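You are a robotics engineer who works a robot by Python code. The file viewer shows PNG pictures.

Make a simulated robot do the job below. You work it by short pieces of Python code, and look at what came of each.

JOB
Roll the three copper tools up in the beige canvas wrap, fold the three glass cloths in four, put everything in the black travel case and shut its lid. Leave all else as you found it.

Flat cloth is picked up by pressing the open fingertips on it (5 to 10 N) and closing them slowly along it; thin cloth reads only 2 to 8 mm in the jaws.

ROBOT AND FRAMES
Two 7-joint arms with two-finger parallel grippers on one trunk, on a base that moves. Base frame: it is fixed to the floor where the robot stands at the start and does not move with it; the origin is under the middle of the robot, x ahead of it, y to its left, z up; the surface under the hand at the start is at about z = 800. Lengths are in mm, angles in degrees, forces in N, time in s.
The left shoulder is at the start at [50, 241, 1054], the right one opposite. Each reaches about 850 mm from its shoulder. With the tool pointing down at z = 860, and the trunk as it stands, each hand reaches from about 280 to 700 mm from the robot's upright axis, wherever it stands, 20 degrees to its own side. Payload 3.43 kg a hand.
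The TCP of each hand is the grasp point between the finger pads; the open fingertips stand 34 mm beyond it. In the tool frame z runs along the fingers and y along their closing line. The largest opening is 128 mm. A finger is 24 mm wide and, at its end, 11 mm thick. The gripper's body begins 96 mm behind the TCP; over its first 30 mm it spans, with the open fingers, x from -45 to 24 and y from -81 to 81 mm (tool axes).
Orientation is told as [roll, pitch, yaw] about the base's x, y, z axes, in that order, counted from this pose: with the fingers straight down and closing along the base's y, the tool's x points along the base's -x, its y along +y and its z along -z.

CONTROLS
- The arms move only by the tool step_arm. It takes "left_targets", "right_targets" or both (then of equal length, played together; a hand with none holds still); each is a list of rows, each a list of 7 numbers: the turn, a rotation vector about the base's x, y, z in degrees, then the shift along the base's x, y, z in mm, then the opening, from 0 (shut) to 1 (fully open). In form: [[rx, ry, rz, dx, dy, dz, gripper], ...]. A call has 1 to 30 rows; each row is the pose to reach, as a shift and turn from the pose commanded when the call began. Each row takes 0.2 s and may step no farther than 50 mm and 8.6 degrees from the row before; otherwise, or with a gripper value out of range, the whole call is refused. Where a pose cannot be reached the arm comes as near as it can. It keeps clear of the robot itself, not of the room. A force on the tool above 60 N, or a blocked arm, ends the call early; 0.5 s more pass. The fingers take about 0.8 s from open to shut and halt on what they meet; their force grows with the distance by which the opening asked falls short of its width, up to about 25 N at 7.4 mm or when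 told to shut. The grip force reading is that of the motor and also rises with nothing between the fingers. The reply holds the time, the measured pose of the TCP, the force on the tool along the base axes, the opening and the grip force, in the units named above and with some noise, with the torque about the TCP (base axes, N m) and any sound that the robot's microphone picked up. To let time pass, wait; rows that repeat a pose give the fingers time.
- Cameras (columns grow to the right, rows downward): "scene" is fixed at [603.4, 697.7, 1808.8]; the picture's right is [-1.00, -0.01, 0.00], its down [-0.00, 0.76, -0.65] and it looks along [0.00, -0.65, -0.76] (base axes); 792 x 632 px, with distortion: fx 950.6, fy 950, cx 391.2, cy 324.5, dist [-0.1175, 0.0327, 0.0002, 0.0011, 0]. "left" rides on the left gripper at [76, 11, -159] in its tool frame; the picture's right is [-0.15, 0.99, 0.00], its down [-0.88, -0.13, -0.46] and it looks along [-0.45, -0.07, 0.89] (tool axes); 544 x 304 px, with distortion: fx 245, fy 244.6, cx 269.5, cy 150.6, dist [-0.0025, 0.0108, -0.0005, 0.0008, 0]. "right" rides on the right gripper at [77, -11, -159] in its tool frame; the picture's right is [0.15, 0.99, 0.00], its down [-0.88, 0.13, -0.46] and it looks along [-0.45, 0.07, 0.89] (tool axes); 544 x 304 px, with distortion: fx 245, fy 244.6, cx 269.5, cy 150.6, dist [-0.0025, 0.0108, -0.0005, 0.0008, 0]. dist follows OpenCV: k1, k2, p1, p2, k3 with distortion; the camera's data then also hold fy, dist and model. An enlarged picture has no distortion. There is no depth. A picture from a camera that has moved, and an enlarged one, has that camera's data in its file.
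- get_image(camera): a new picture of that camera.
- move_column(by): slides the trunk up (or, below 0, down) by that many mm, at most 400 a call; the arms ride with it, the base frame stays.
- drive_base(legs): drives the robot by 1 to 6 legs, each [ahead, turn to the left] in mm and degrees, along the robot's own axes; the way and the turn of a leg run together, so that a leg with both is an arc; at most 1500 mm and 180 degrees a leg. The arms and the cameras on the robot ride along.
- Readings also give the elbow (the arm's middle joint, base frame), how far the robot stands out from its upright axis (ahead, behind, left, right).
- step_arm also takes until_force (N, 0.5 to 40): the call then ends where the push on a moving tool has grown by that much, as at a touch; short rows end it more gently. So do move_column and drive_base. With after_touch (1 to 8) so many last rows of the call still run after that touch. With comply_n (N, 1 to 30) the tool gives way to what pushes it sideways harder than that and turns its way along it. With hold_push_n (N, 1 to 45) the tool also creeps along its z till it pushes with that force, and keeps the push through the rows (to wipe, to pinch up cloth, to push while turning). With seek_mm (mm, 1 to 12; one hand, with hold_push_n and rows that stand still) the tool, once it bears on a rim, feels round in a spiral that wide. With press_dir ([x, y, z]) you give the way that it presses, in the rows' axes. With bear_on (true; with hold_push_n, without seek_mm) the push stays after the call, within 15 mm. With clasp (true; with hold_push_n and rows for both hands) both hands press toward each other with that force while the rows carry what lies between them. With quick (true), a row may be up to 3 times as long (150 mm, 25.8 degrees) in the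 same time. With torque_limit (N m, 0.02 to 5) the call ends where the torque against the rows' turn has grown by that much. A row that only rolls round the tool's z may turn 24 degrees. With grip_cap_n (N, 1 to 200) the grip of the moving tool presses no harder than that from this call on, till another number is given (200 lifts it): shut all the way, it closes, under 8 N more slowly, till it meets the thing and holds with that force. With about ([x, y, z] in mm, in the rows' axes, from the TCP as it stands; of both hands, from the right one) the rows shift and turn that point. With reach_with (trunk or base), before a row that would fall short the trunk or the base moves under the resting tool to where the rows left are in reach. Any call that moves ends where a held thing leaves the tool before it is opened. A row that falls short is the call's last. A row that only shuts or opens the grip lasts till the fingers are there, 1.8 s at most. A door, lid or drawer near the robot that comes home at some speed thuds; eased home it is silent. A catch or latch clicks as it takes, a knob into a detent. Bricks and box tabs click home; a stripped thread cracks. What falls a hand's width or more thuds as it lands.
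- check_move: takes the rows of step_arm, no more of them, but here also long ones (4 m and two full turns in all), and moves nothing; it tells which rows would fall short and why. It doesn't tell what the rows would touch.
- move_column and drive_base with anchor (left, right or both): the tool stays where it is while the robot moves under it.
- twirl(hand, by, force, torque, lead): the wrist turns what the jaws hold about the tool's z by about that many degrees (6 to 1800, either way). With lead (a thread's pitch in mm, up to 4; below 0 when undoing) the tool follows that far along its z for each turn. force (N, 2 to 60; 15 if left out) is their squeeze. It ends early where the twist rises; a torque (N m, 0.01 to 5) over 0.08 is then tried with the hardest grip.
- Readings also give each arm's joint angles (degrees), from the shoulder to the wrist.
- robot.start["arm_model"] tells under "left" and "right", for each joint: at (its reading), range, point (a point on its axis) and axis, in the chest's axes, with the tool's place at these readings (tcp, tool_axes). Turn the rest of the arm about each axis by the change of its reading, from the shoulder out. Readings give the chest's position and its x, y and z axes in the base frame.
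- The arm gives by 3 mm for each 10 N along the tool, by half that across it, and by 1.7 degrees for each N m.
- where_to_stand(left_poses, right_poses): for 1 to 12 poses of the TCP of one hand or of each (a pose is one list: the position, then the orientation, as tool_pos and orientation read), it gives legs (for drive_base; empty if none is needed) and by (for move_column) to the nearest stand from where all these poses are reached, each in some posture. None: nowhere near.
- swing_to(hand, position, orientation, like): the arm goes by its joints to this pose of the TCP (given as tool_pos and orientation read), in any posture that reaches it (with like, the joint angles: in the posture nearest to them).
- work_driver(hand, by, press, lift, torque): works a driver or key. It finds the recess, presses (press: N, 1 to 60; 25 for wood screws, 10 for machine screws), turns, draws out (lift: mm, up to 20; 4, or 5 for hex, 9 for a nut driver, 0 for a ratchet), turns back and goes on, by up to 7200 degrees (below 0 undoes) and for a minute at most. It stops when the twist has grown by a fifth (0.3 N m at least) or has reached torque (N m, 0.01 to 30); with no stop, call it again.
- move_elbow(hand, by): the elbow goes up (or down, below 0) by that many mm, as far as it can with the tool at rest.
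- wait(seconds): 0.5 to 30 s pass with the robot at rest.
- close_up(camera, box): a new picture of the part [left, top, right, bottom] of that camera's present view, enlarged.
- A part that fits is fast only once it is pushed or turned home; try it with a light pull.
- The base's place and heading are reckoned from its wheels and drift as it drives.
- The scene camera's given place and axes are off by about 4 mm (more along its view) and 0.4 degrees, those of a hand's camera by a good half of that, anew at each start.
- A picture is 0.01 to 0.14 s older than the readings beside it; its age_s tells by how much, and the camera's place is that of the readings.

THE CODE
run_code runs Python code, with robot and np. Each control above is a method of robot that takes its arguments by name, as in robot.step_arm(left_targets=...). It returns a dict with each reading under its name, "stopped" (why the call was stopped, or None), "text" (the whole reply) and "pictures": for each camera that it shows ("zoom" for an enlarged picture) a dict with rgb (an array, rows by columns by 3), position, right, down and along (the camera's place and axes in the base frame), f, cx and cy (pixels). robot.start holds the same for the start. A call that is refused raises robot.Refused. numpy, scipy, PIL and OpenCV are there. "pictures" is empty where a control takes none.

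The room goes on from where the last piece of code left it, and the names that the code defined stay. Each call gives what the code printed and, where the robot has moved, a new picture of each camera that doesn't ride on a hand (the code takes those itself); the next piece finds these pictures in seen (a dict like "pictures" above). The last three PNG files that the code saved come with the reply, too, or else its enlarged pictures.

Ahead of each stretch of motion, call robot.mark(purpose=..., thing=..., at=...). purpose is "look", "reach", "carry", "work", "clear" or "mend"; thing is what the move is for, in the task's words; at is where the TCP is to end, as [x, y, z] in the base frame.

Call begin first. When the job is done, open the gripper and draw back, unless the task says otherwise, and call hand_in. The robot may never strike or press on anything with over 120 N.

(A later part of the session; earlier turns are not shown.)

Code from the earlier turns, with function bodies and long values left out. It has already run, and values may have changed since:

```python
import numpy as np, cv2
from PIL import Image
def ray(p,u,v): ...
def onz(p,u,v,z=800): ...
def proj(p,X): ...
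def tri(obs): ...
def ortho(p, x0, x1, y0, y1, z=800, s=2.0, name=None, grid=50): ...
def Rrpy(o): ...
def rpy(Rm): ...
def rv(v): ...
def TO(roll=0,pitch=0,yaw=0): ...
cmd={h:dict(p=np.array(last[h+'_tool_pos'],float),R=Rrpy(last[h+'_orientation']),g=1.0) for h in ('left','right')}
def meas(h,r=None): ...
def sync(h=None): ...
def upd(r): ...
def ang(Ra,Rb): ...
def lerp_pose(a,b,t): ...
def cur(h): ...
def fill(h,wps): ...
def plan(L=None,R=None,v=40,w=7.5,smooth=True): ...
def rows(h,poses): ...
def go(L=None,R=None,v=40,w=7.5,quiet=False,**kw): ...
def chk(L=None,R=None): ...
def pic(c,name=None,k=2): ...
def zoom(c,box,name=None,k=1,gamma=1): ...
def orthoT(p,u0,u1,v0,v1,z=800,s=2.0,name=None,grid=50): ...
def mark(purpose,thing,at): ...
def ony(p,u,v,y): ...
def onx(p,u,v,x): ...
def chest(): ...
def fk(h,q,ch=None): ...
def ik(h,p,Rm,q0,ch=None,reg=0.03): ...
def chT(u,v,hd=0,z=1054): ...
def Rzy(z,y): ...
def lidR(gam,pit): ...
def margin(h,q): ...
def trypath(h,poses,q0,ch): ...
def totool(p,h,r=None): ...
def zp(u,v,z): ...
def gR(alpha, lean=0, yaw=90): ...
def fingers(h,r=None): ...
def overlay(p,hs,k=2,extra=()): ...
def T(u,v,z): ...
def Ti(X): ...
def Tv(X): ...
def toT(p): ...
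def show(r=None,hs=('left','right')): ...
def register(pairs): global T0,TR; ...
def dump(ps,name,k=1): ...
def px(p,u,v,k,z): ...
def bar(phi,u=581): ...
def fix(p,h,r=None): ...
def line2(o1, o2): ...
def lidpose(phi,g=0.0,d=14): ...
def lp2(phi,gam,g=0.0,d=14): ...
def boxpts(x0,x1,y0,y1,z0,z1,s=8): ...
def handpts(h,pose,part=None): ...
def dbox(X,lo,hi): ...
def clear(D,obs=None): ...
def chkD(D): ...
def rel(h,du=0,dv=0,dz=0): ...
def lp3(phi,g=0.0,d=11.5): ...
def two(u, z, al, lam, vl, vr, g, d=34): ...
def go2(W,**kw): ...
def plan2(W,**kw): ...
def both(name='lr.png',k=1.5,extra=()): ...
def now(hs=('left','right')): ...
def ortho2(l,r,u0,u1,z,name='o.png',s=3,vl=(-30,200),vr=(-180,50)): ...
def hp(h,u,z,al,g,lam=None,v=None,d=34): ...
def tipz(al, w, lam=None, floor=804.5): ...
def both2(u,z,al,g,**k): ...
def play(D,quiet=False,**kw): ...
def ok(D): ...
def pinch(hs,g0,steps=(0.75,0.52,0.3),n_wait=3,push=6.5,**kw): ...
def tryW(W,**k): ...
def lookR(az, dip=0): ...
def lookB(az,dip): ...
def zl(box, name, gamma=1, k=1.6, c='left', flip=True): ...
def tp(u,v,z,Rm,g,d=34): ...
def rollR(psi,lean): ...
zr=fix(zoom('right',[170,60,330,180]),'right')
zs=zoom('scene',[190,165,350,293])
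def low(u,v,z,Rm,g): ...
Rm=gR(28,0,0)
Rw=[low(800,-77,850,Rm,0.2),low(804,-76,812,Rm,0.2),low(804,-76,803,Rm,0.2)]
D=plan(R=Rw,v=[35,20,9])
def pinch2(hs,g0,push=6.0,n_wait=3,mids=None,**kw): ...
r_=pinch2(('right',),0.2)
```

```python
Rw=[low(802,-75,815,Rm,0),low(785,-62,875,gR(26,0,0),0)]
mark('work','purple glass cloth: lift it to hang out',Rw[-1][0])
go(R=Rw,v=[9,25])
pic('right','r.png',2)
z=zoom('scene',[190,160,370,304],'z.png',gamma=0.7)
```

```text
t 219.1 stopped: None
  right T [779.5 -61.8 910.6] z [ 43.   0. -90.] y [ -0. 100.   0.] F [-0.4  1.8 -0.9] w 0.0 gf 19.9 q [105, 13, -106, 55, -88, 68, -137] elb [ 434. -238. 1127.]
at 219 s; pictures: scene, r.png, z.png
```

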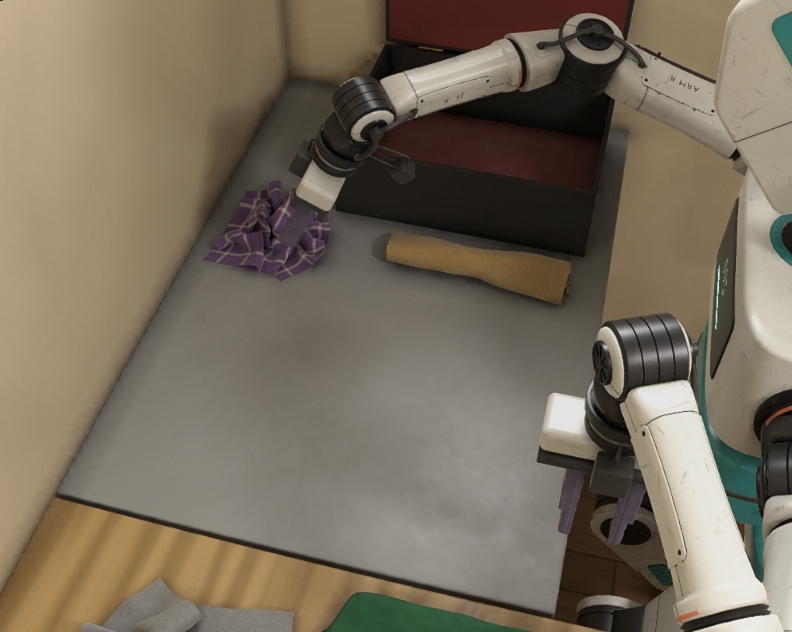

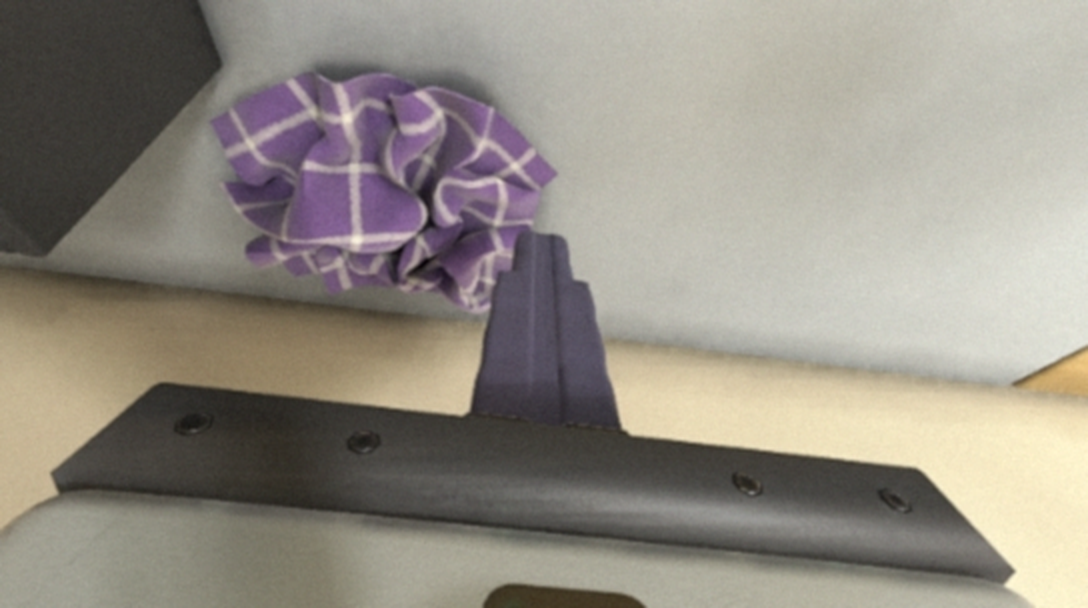

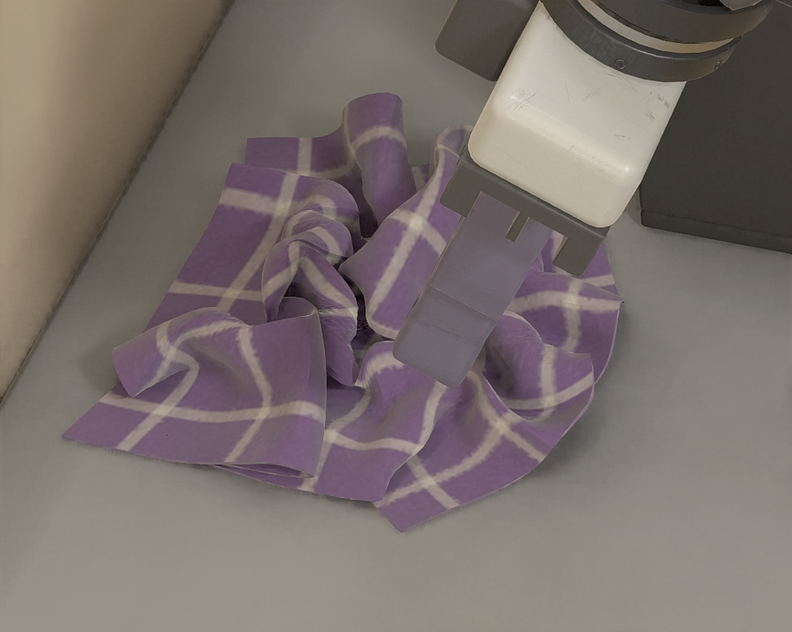

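```python
zr=fix(zoom('right',[190,40,320,150]),'right')
zs=zoom('scene',[220,200,352,306])
orthoT(zr,750,880,-160,-20,801.5,5,'/tmp/a.png',10); orthoT(zs,750,880,-160,-20,801.5,5,'/tmp/b.png',10)
dump([np.array(Image.open('/tmp/a.png')),np.array(Image.open('/tmp/b.png'))],'o.png')
for al in (8,12,16):
    print(al,ok(plan(R=[low(803,-76,803,gR(al,0,0),0.25)])))
```

```text
right hand would fall short: row 2, 3 (row 2: the arm is stretched; short by 7.0 mm and 2.0 degrees; no clear posture reaches the last pose from here; it does with the base 100.0 mm ahead and 0.0 to the left; it does with the tool turned by [15.0, -26.0, 3.0] degrees about the base axes; with reach_with the robot looks for a place from which the rows are in reach)
8 False
right hand would fall short: row 2 (row 2: the arm is stretched; short by 21.0 mm and 4.0 degrees; no clear posture reaches the last pose from here; it does with the base 100.0 mm ahead and 0.0 to the left; it does with the tool turned by [15.0, -26.0, 4.0] degrees about the base axes; with reach_with the robot looks for a place from which the rows are in reach)
12 False
16 True
at 219 s; pictures: scene, a.png, b.png, o.png
```

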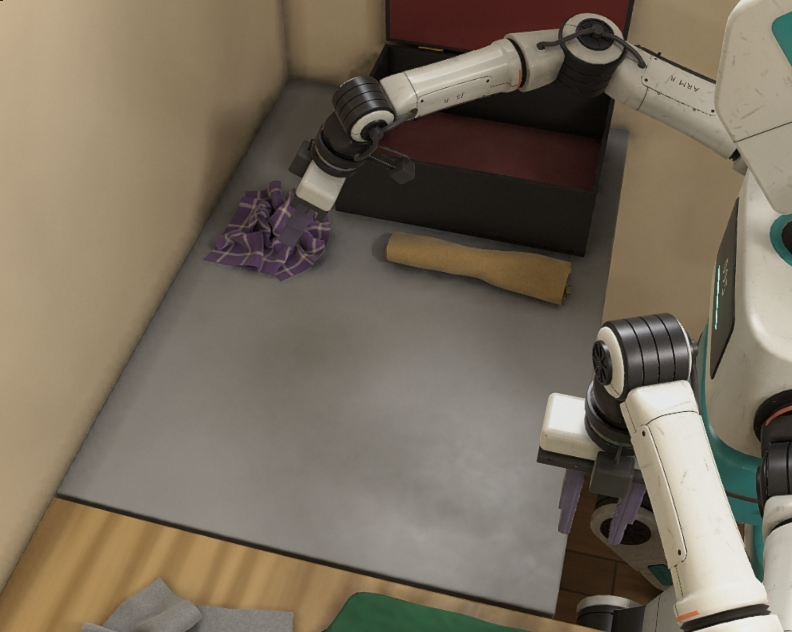

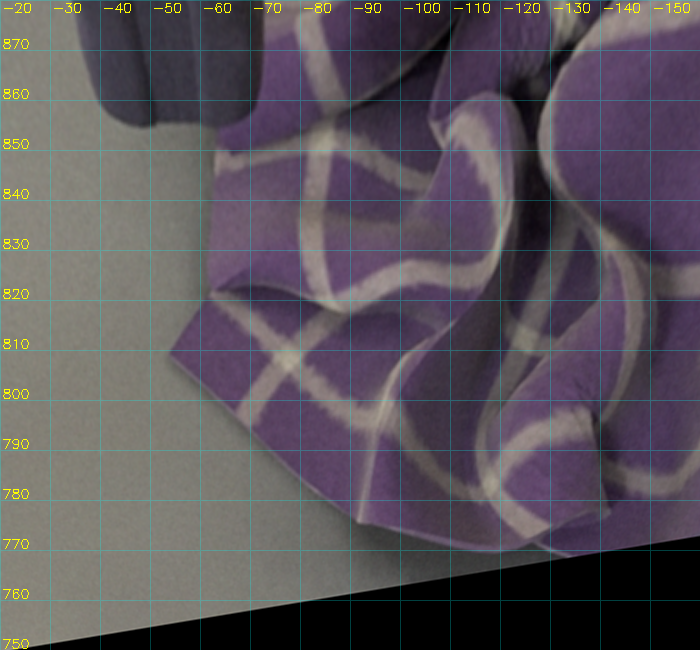

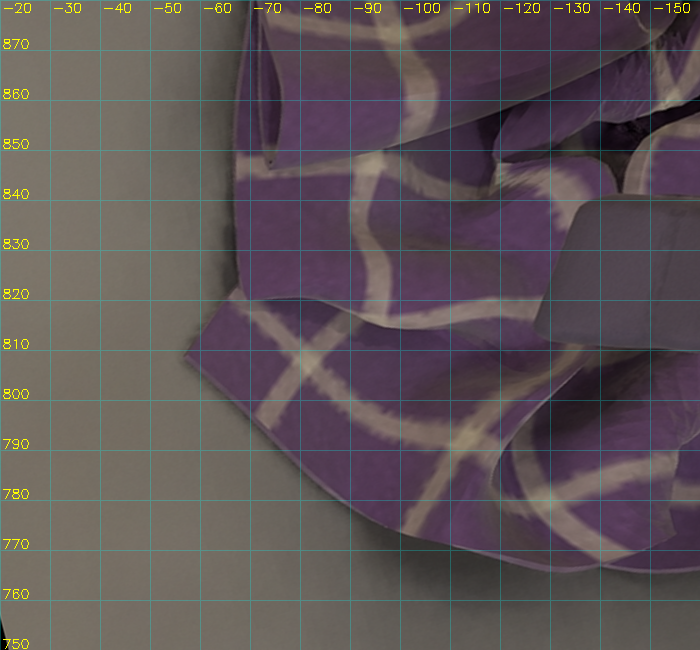

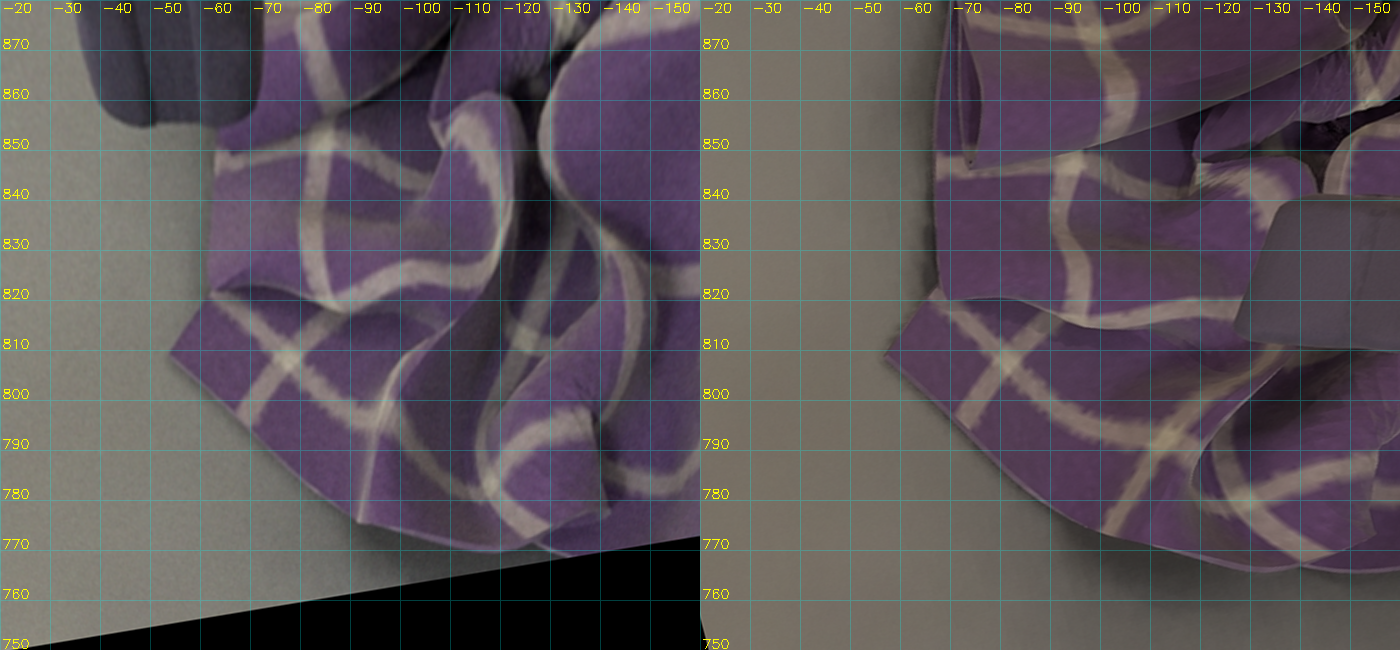

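```python
Rm=gR(18,0,0)
Rw=[low(797,-80,835,gR(21,0,0),0.22),low(802,-83,812,Rm,0.22),low(802,-83,802.5,Rm,0.22)]
D=plan(R=Rw,v=[16,12,10]); clear(D)
if ok(D):
    mark('mend','purple glass cloth: a corner',Rw[-1][0])
    play(D)
    pic('right','/tmp/r0.png',1.5)
    r_=pinch2(('right',),0.22,push=8.5,n_wait=4,mids=[0.19,0.16,0.13,0.1])
    pic('right','/tmp/r1.png',1.5)
    dump([np.array(Image.open('/tmp/r0.png')),np.array(Image.open('/tmp/r1.png'))],'r.png')
    z=zoom('scene',[220,200,352,306],'z.png',gamma=0.7)
```

```text
7 rows {'hands': (400.3, 0), 'rf-table': (2.2, 6)}
t 220.9 stopped: None
  right T [801.8 -83.3 838.2] z [ 30.   0. -95.] y [  0. 100.   0.] F [0.3 0.9 0.9] w 28.0 gf 0.0 q [94, 3, -104, 27, -82, 71, -156] elb [ 447. -182. 1071.]
t 228.2 stopped: None
  right T [802.1 -83.4 837.7] z [ 31.   1. -95.] y [  0. 100.   1.] F [1.2 2.7 8.8] w 3.6 gf 2.8 q [94, 3, -104, 28, -83, 71, -155] elb [ 447. -186. 1071.]
at 228 s; pictures: scene, r1.png, r.png, z.png
```

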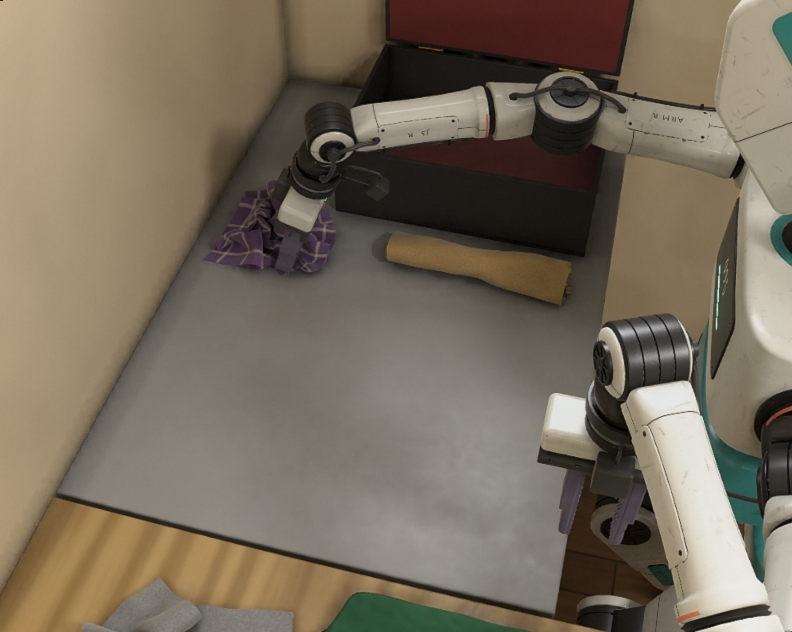

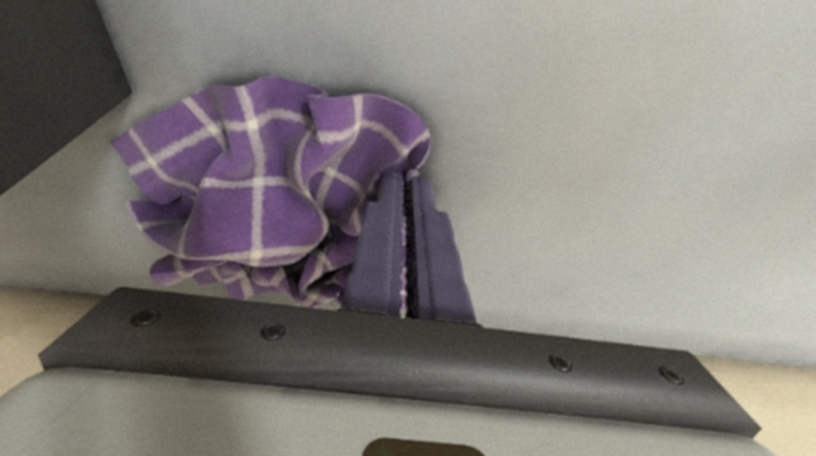

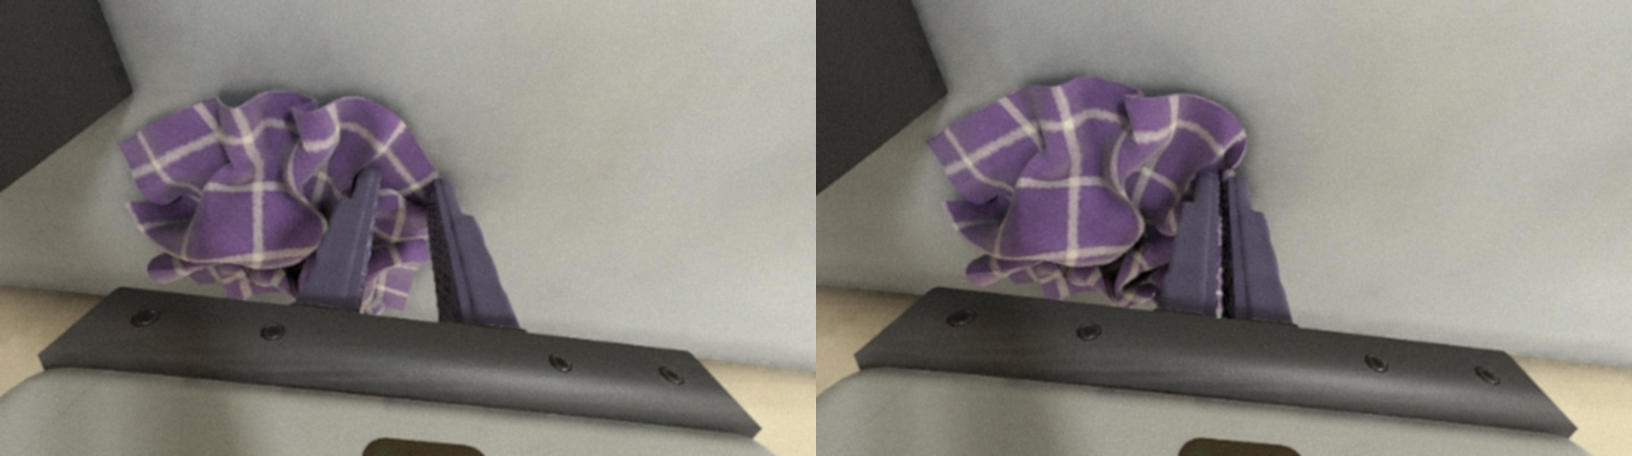

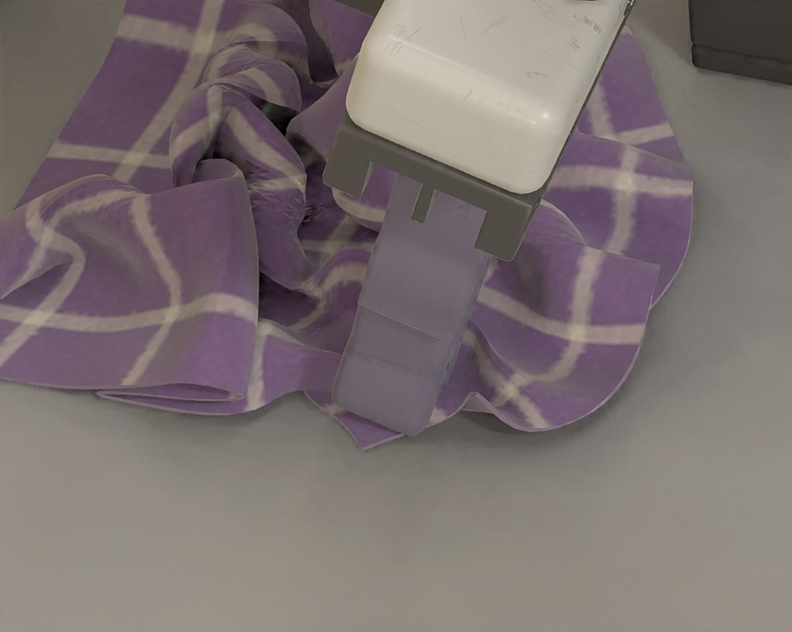

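```python
def yR(al,lean,yaw): return gR(al,lean,yaw)
Rw=[low(800,-83,815,gR(19,0,0),0),tp(775,-75,900,gR(27,0,-12),0),tp(700,-50,1060,gR(38,-5,-50),0),tp(600,-20,1210,gR(45,-15,-90),0)]
Rp=plan(R=Rw,v=[9,25,35,35])['right']; n=len(Rp)
Lp=plan(L=[tp(570,270,960,gR(10,55,90),0.35)],v=400/n*1.0,w=57/n+0.2)['left']; Lp=(Lp+[Lp[-1]]*n)[:n]
D={'left':Lp,'right':Rp}; clear(D); print(Ti(Lp[-1][0])); o=ok(D); print(o)
```

```text
19 rows {'hands': (308.3, 12), 'rf-table': (2.4, 0)}
[566.6 297.9 979.2]
True
at 228 s; pictures: scene
```

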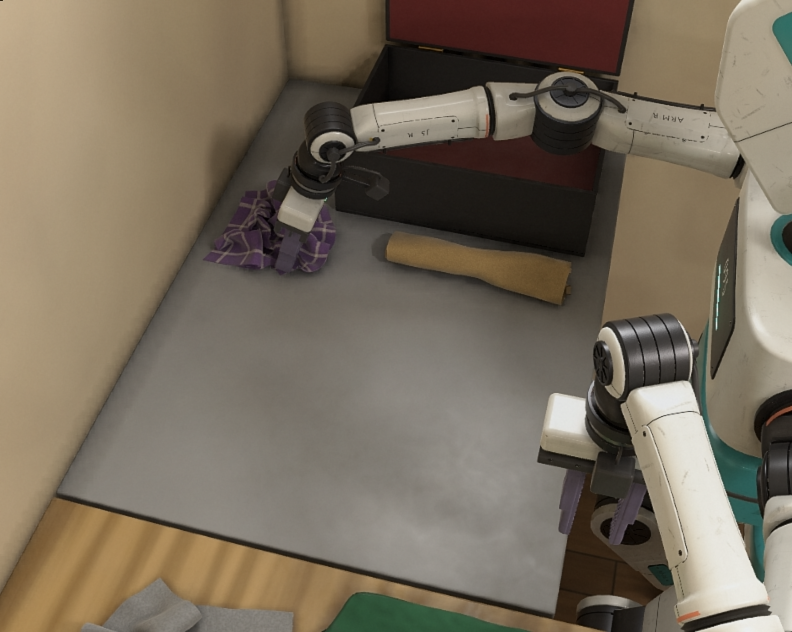

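```python
mark('work','purple glass cloth: lift it to hang out',Rw[-1][0])
play(D)
l=fix(pic('left'),'left'); Image.fromarray(l['rgb'][::-1,::-1]).resize((1088,608),Image.LANCZOS).save('l.png')
pic('right','r.png',2)
z=zoom('scene',[230,0,630,380],'z.png',gamma=0.7)
```

```text
t 233.0 stopped: None
  left T [566.4 299.  980.5] z [ 10. -82. -57.] y [-99.   0. -17.] F [ 1.3 -1.3 -0.7] w 44.1 gf 0.1 q [117, 70, -114, 92, -29, 68, -84] elb [ 256.  580. 1103.]
  right T [ 576.3  -28.2 1233.2] z [ 68.  27. -68.] y [71.  1. 71.] F [-0.7  2.5 -0.9] w 2.1 gf 25.1 q [141, 33, -90, 93, -77, 79, -32] elb [ 308. -339. 1262.]
at 234 s; pictures: scene, l.png, r.png, z.png
```

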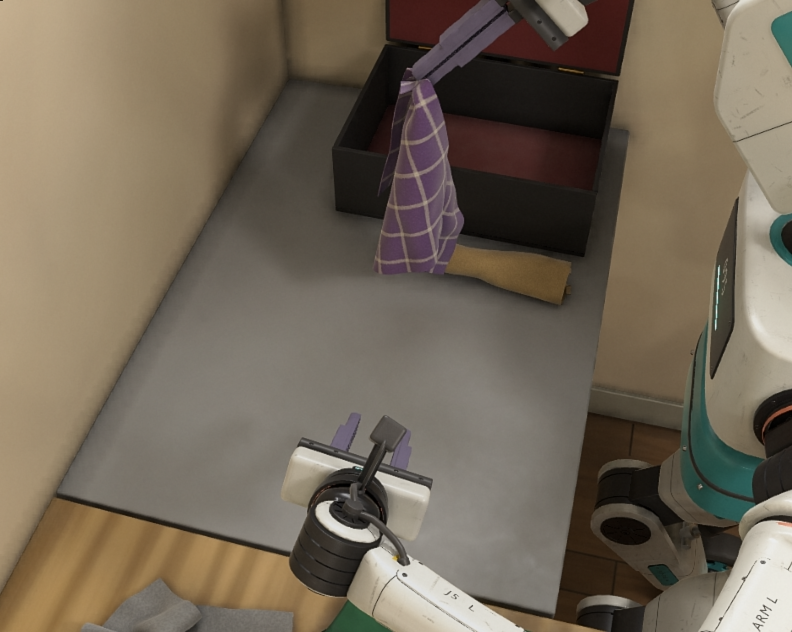

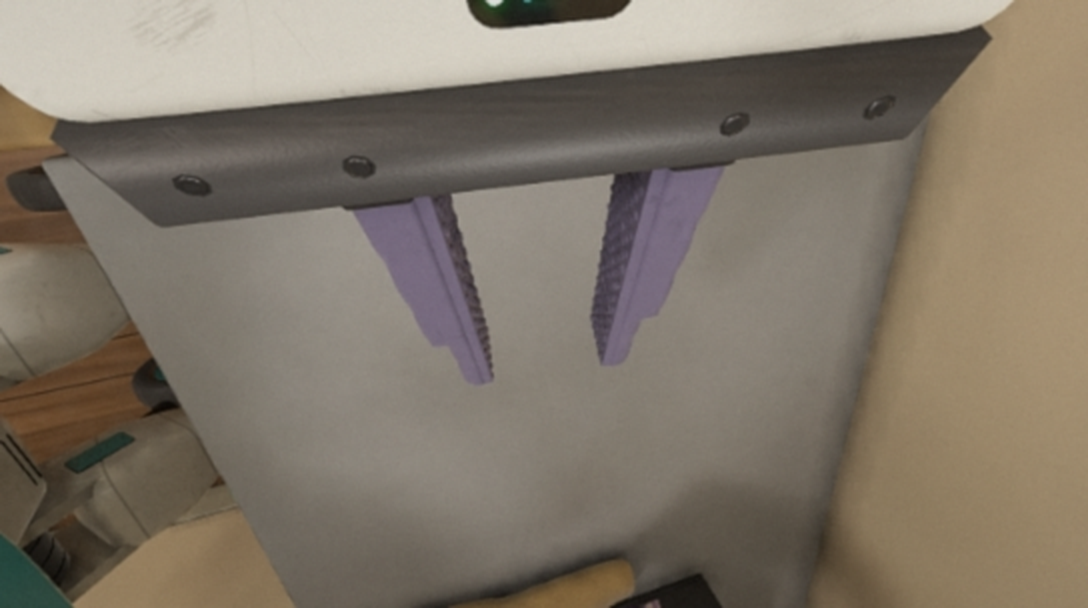

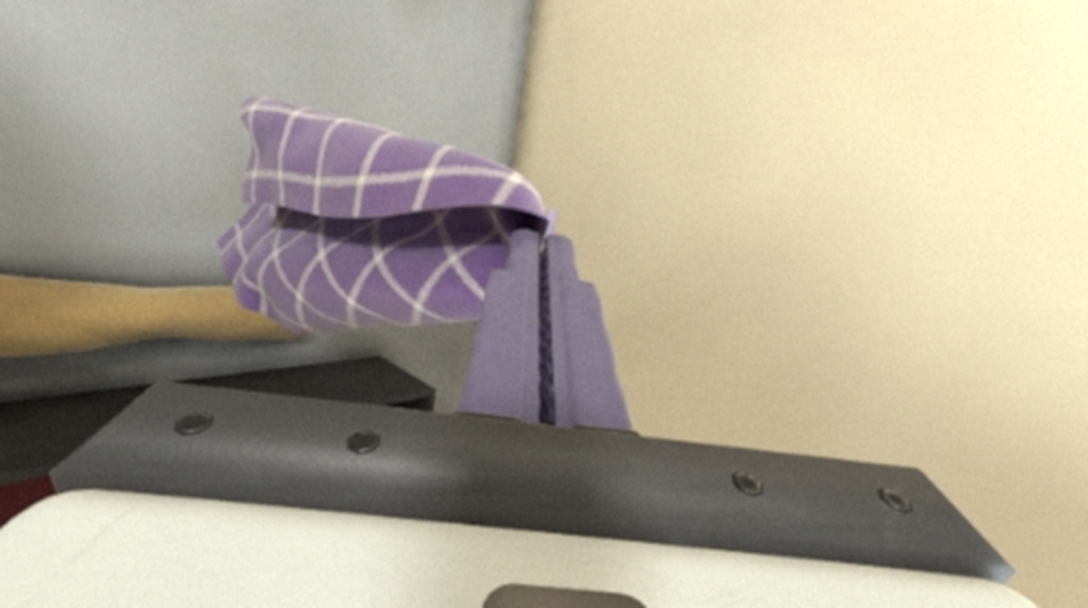

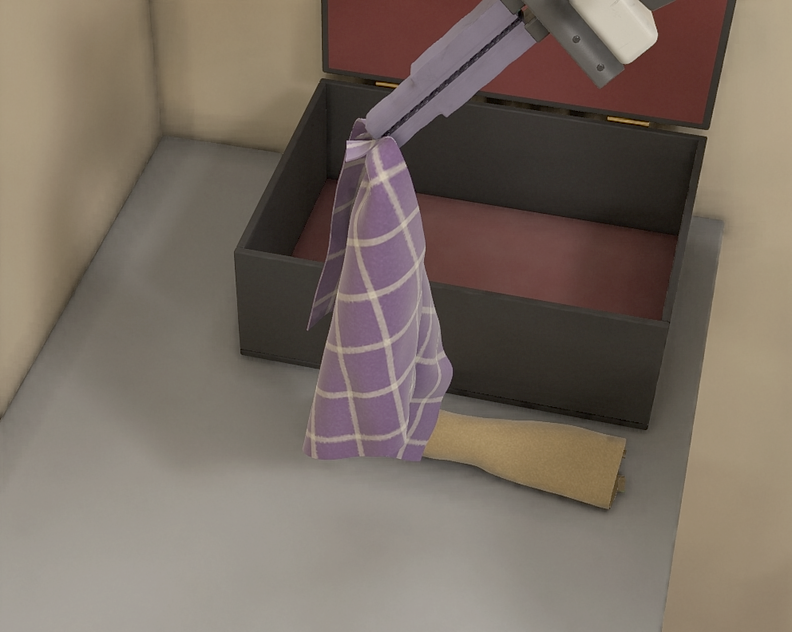

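```python
zs=zoom('scene',[300,50,560,290],'z.png',1.5,gamma=0.7)
zr=fix(zoom('right',[90,30,310,180],'r.png',2.4),'right')
print(zs['rgb'].shape,zr['rgb'].shape)
```

```text
(632, 792, 3) (307, 544, 3)
at 236 s; pictures: z.png, r.png
```

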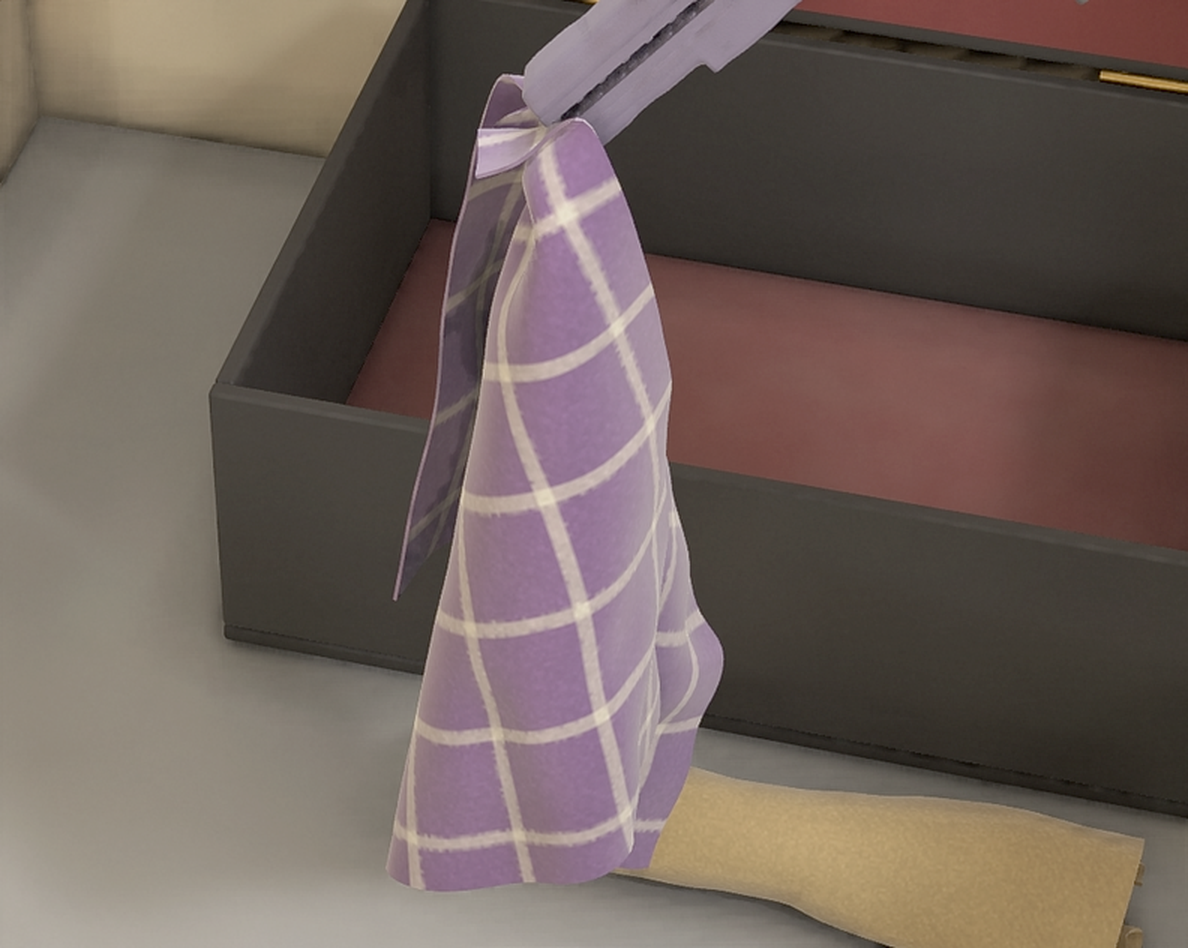

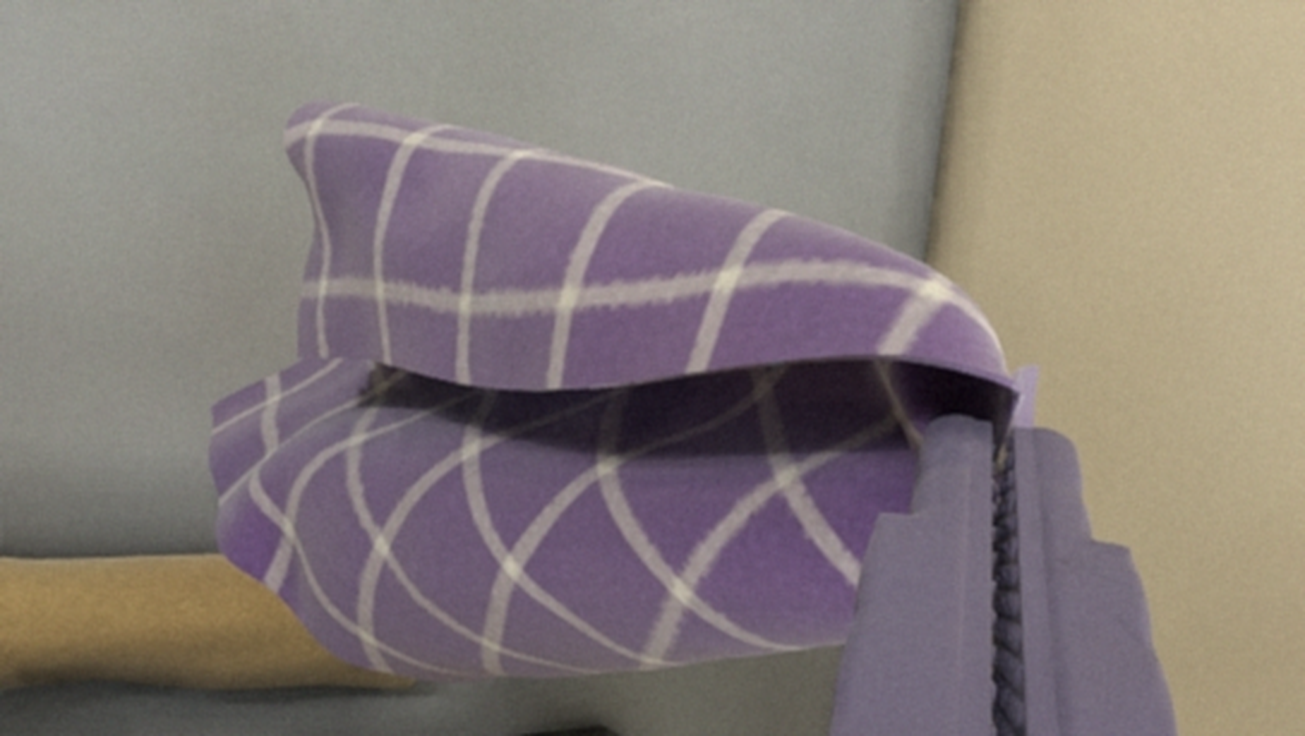

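```python
def rayT(p,u,v,k=1):
    return ray(toT(p),(u+.5)/k-.5,(v+.5)/k-.5)
def tipT(h): 
    p,Rm=meas(h); return Ti(p+Rm[:,2]*34)
G=tipT('right'); print(G)
o,d=rayT(zs,396,598,1.5)
for z in (1040,1020,1000,980,960,940):
    X=o+d*(z-o[2])/d[2]; print(X.round(),round(np.linalg.norm(X-G)))
# other wing: stripe crossings seen by both
for a,b in [((565,215),(935,290)),((617,335),(730,280)),((655,425),(568,297))]:
    print(tri([(toT(zs),(a[0]+.5)/1.5-.5,(a[1]+.5)/1.5-.5),(toT(zr),(b[0]+.5)/2.4-.5,(b[1]+.5)/2.4-.5)]))
for a,b in [((545,497),(640,183)),((582,610),(515,152)),((600,715),(420,138)),((626,826),(318,128))]:
    print(tri([(toT(zs),(a[0]+.5)/1.5-.5,(a[1]+.5)/1.5-.5),(toT(zr),(b[0]+.5)/2.4-.5,(b[1]+.5)/2.4-.5)]))
```

```text
[ 599.4  -19.1 1210. ]
[ 643.   -6. 1040.] 176
[ 649.  -27. 1020.] 197
[ 655.  -49. 1000.] 219
[661. -70. 980.] 244
[667. -92. 960.] 269
[ 673. -114.  940.] 295
(array([ 588.7,   11.7, 1203.7]), [1.0, 1.0])
(array([ 574.2,    8.9, 1165.4]), [0.1, 0.1])
(array([ 563.3,    1.5, 1129.8]), [0.0, 0.0])
(array([ 587.5,   25.9, 1115.7]), [2.6, 2.6])
(array([ 575.8,   30. , 1080.3]), [1.0, 1.0])
(array([ 569.6,   32. , 1042.4]), [0.1, 0.1])
(array([560.8,  32.8, 999.1]), [1.2, 1.2])
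at 236 s; pictures: none, as the robot has not moved
```

```python
def Rz(a): return rv([0,0,a])
RR1=Rz(20)@gR(45,-15,-90)
Rw=[tp(540,65,1205,RR1,0)]
Lw=[tp(616,115,1012,gR(0,65,90),0.3)]
D=plan(Lw,Rw,v=22,w=5); clear(D); o=ok(D); print(o)
if o:
    mark('reach','purple glass cloth: the next corner',Lw[-1][0])
    play(D)
    zl_=fix(pic('left','l.png',2.4),'left')
    zs=zoom('scene',[300,100,560,340],'z.png',1.5,gamma=0.7)
```

```text
8 rows {'hands': (168.7, 7)}
True
t 238.4 stopped: None
  left T [ 615.3  147.4 1027.6] z [ -1. -91. -42.] y [-100.    1.    0.] F [-1.  -0.8  0.4] w 40.0 gf 0.1 q [112, 47, -110, 82, -13, 60, -76] elb [ 355.  508. 1130.]
  right T [ 521.    49.4 1228.5] z [ 55.  49. -68.] y [66. 25. 71.] F [-1.3  3.5 -1.3] w 2.1 gf 25.1 q [137, 30, -82, 96, -70, 74, -40] elb [ 324. -327. 1257.]
at 239 s; pictures: scene, l.png, z.png
```

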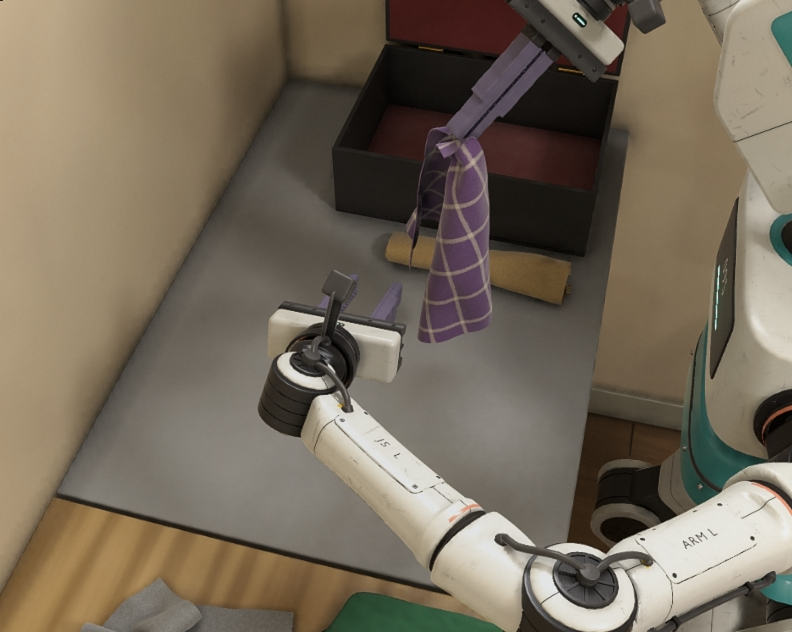

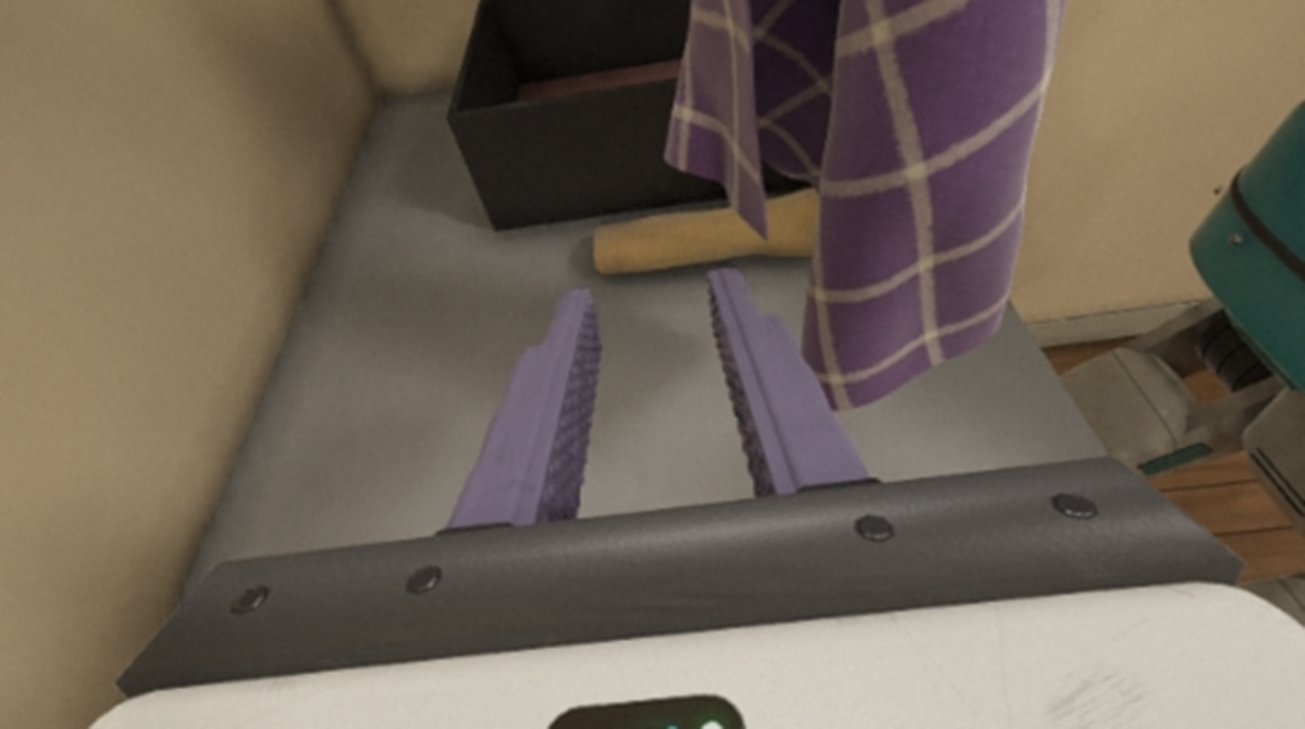

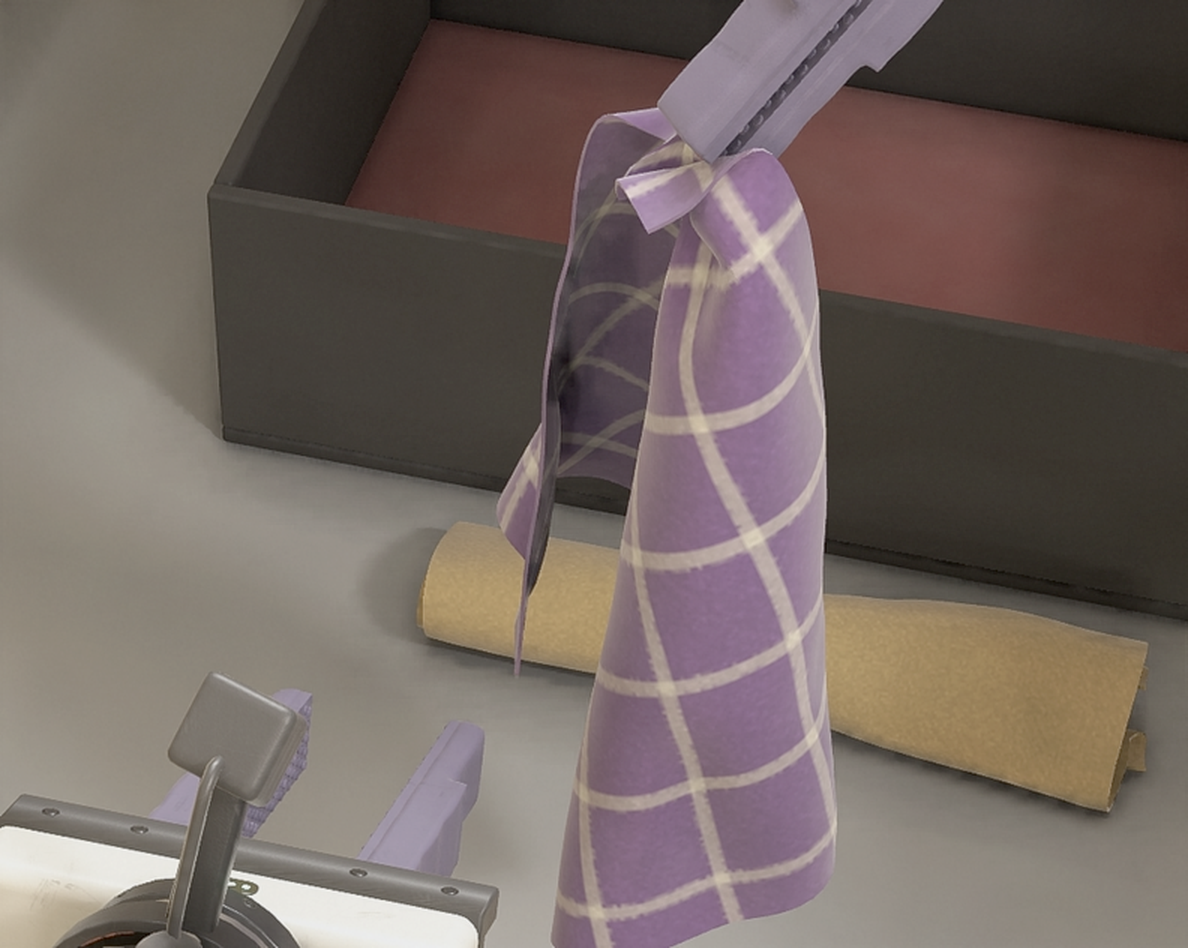

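```python
zl_=fix(zoom('left',[240,0,400,110],'l.png',2),'left')
zs=zoom('scene',[370,200,470,280],'z.png',1.2,gamma=0.7)
zr=fix(zoom('right',[60,30,310,200],'r.png',2.4),'right')
```

```text
at 242 s; pictures: l.png, z.png, r.png
```

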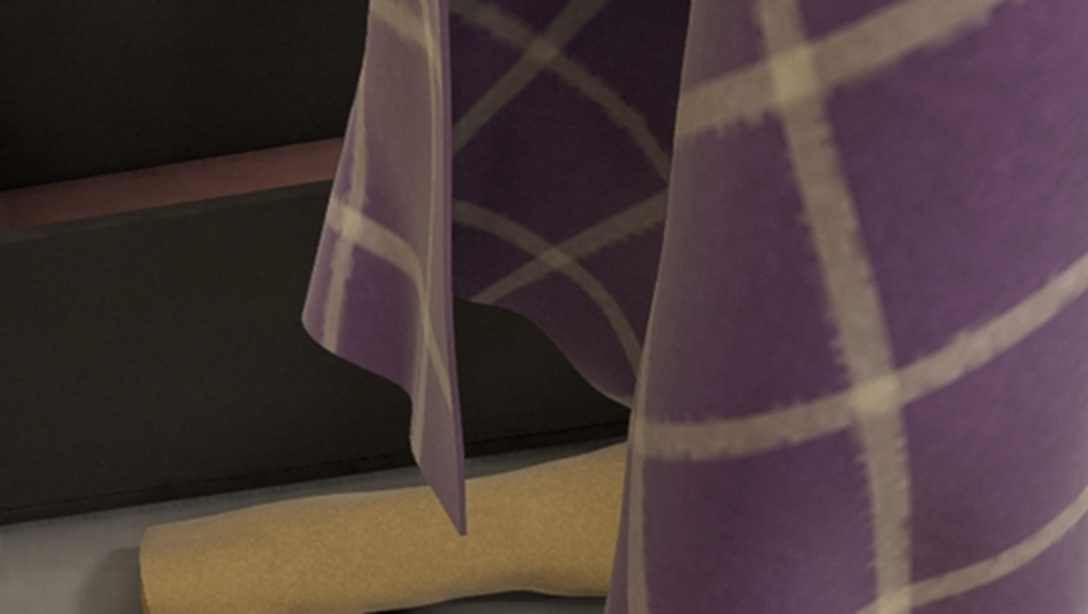

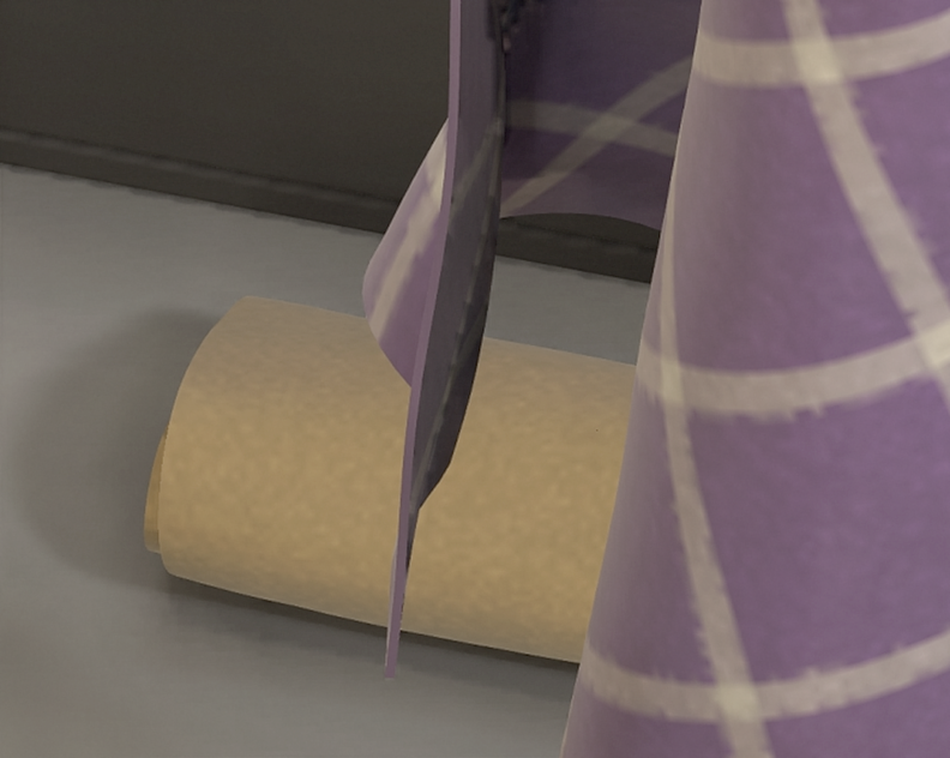

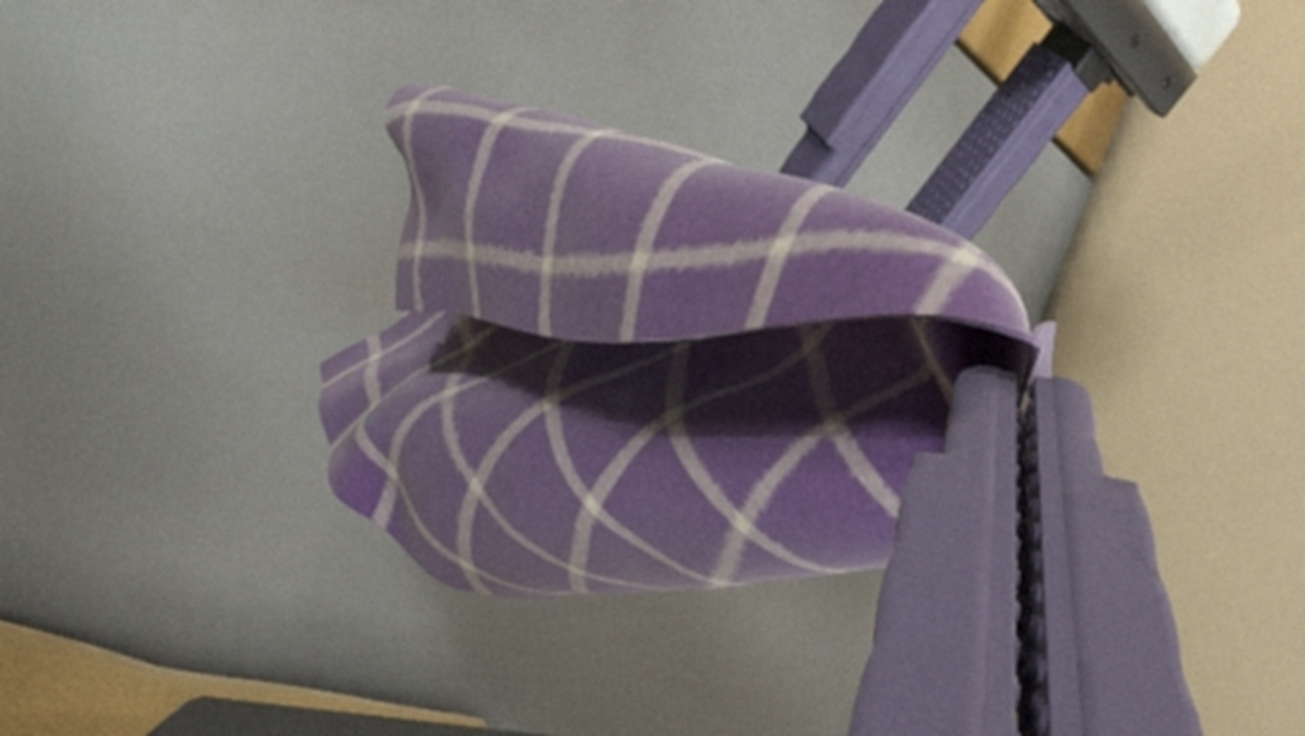

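```python
def ob(p,u,v,k=1): return (toT(p),(u+.5)/k-.5,(v+.5)/k-.5)
G=tipT('right')
X,e=tri([ob(zl_,464,535,2),ob(zs,388,680,1.2)]); print(X,e,np.linalg.norm(X-G))
Y,e=tri([ob(zl_,412,450,2),ob(zs,448,466,1.2)]); print(Y,e)
Y,e=tri([ob(zl_,302,318,2),ob(zs,363,290,1.2)]); print(Y,e)
Y,e=tri([ob(zl_,452,398,2),ob(zs,412,520,1.2)]); print(Y,e)
o,d=rayT(zl_,464,535,2); print(o,d)
for t in (240,260,280,300,320): print((o+d*t).round(),round(np.linalg.norm(o+d*t-G)))
print(rayT(zs,388,680,1.2))
# check on the left fingertips: scene camera against arm
s=pic('scene'); 
zz=zoom('scene',[320,260,420,340]); im=zz['rgb'].copy()
for f in fingers('left'):
    cv2.polylines(im,[np.round(proj(toT(zz),np.array([Ti(x) for x in f]))).astype(np.int32)],True,(0,255,0),1)
Image.fromarray(im).save('z.png')
```

```text
[ 581.9   82.1 1016.9] [2.0, 2.0] 193.80262499921125
[585.8  26.6 996.2] [4.6, 4.6]
[ 602.2   13.1 1016.2] [0.4, 0.4]
[ 581.7   70.9 1034.5] [1.4, 1.4]
[ 606.7  259.  1165.1] [-0.1 -0.8 -0.6]
[ 580.   77. 1010.] 199
[578.  62. 998.] 211
[576.  47. 985.] 224
[574.  32. 972.] 238
[571.  17. 959.] 253
(array([ 413.1,  824.8, 1808.8]), array([ 0.2, -0.7, -0.7]))
at 242 s; pictures: z.png
```

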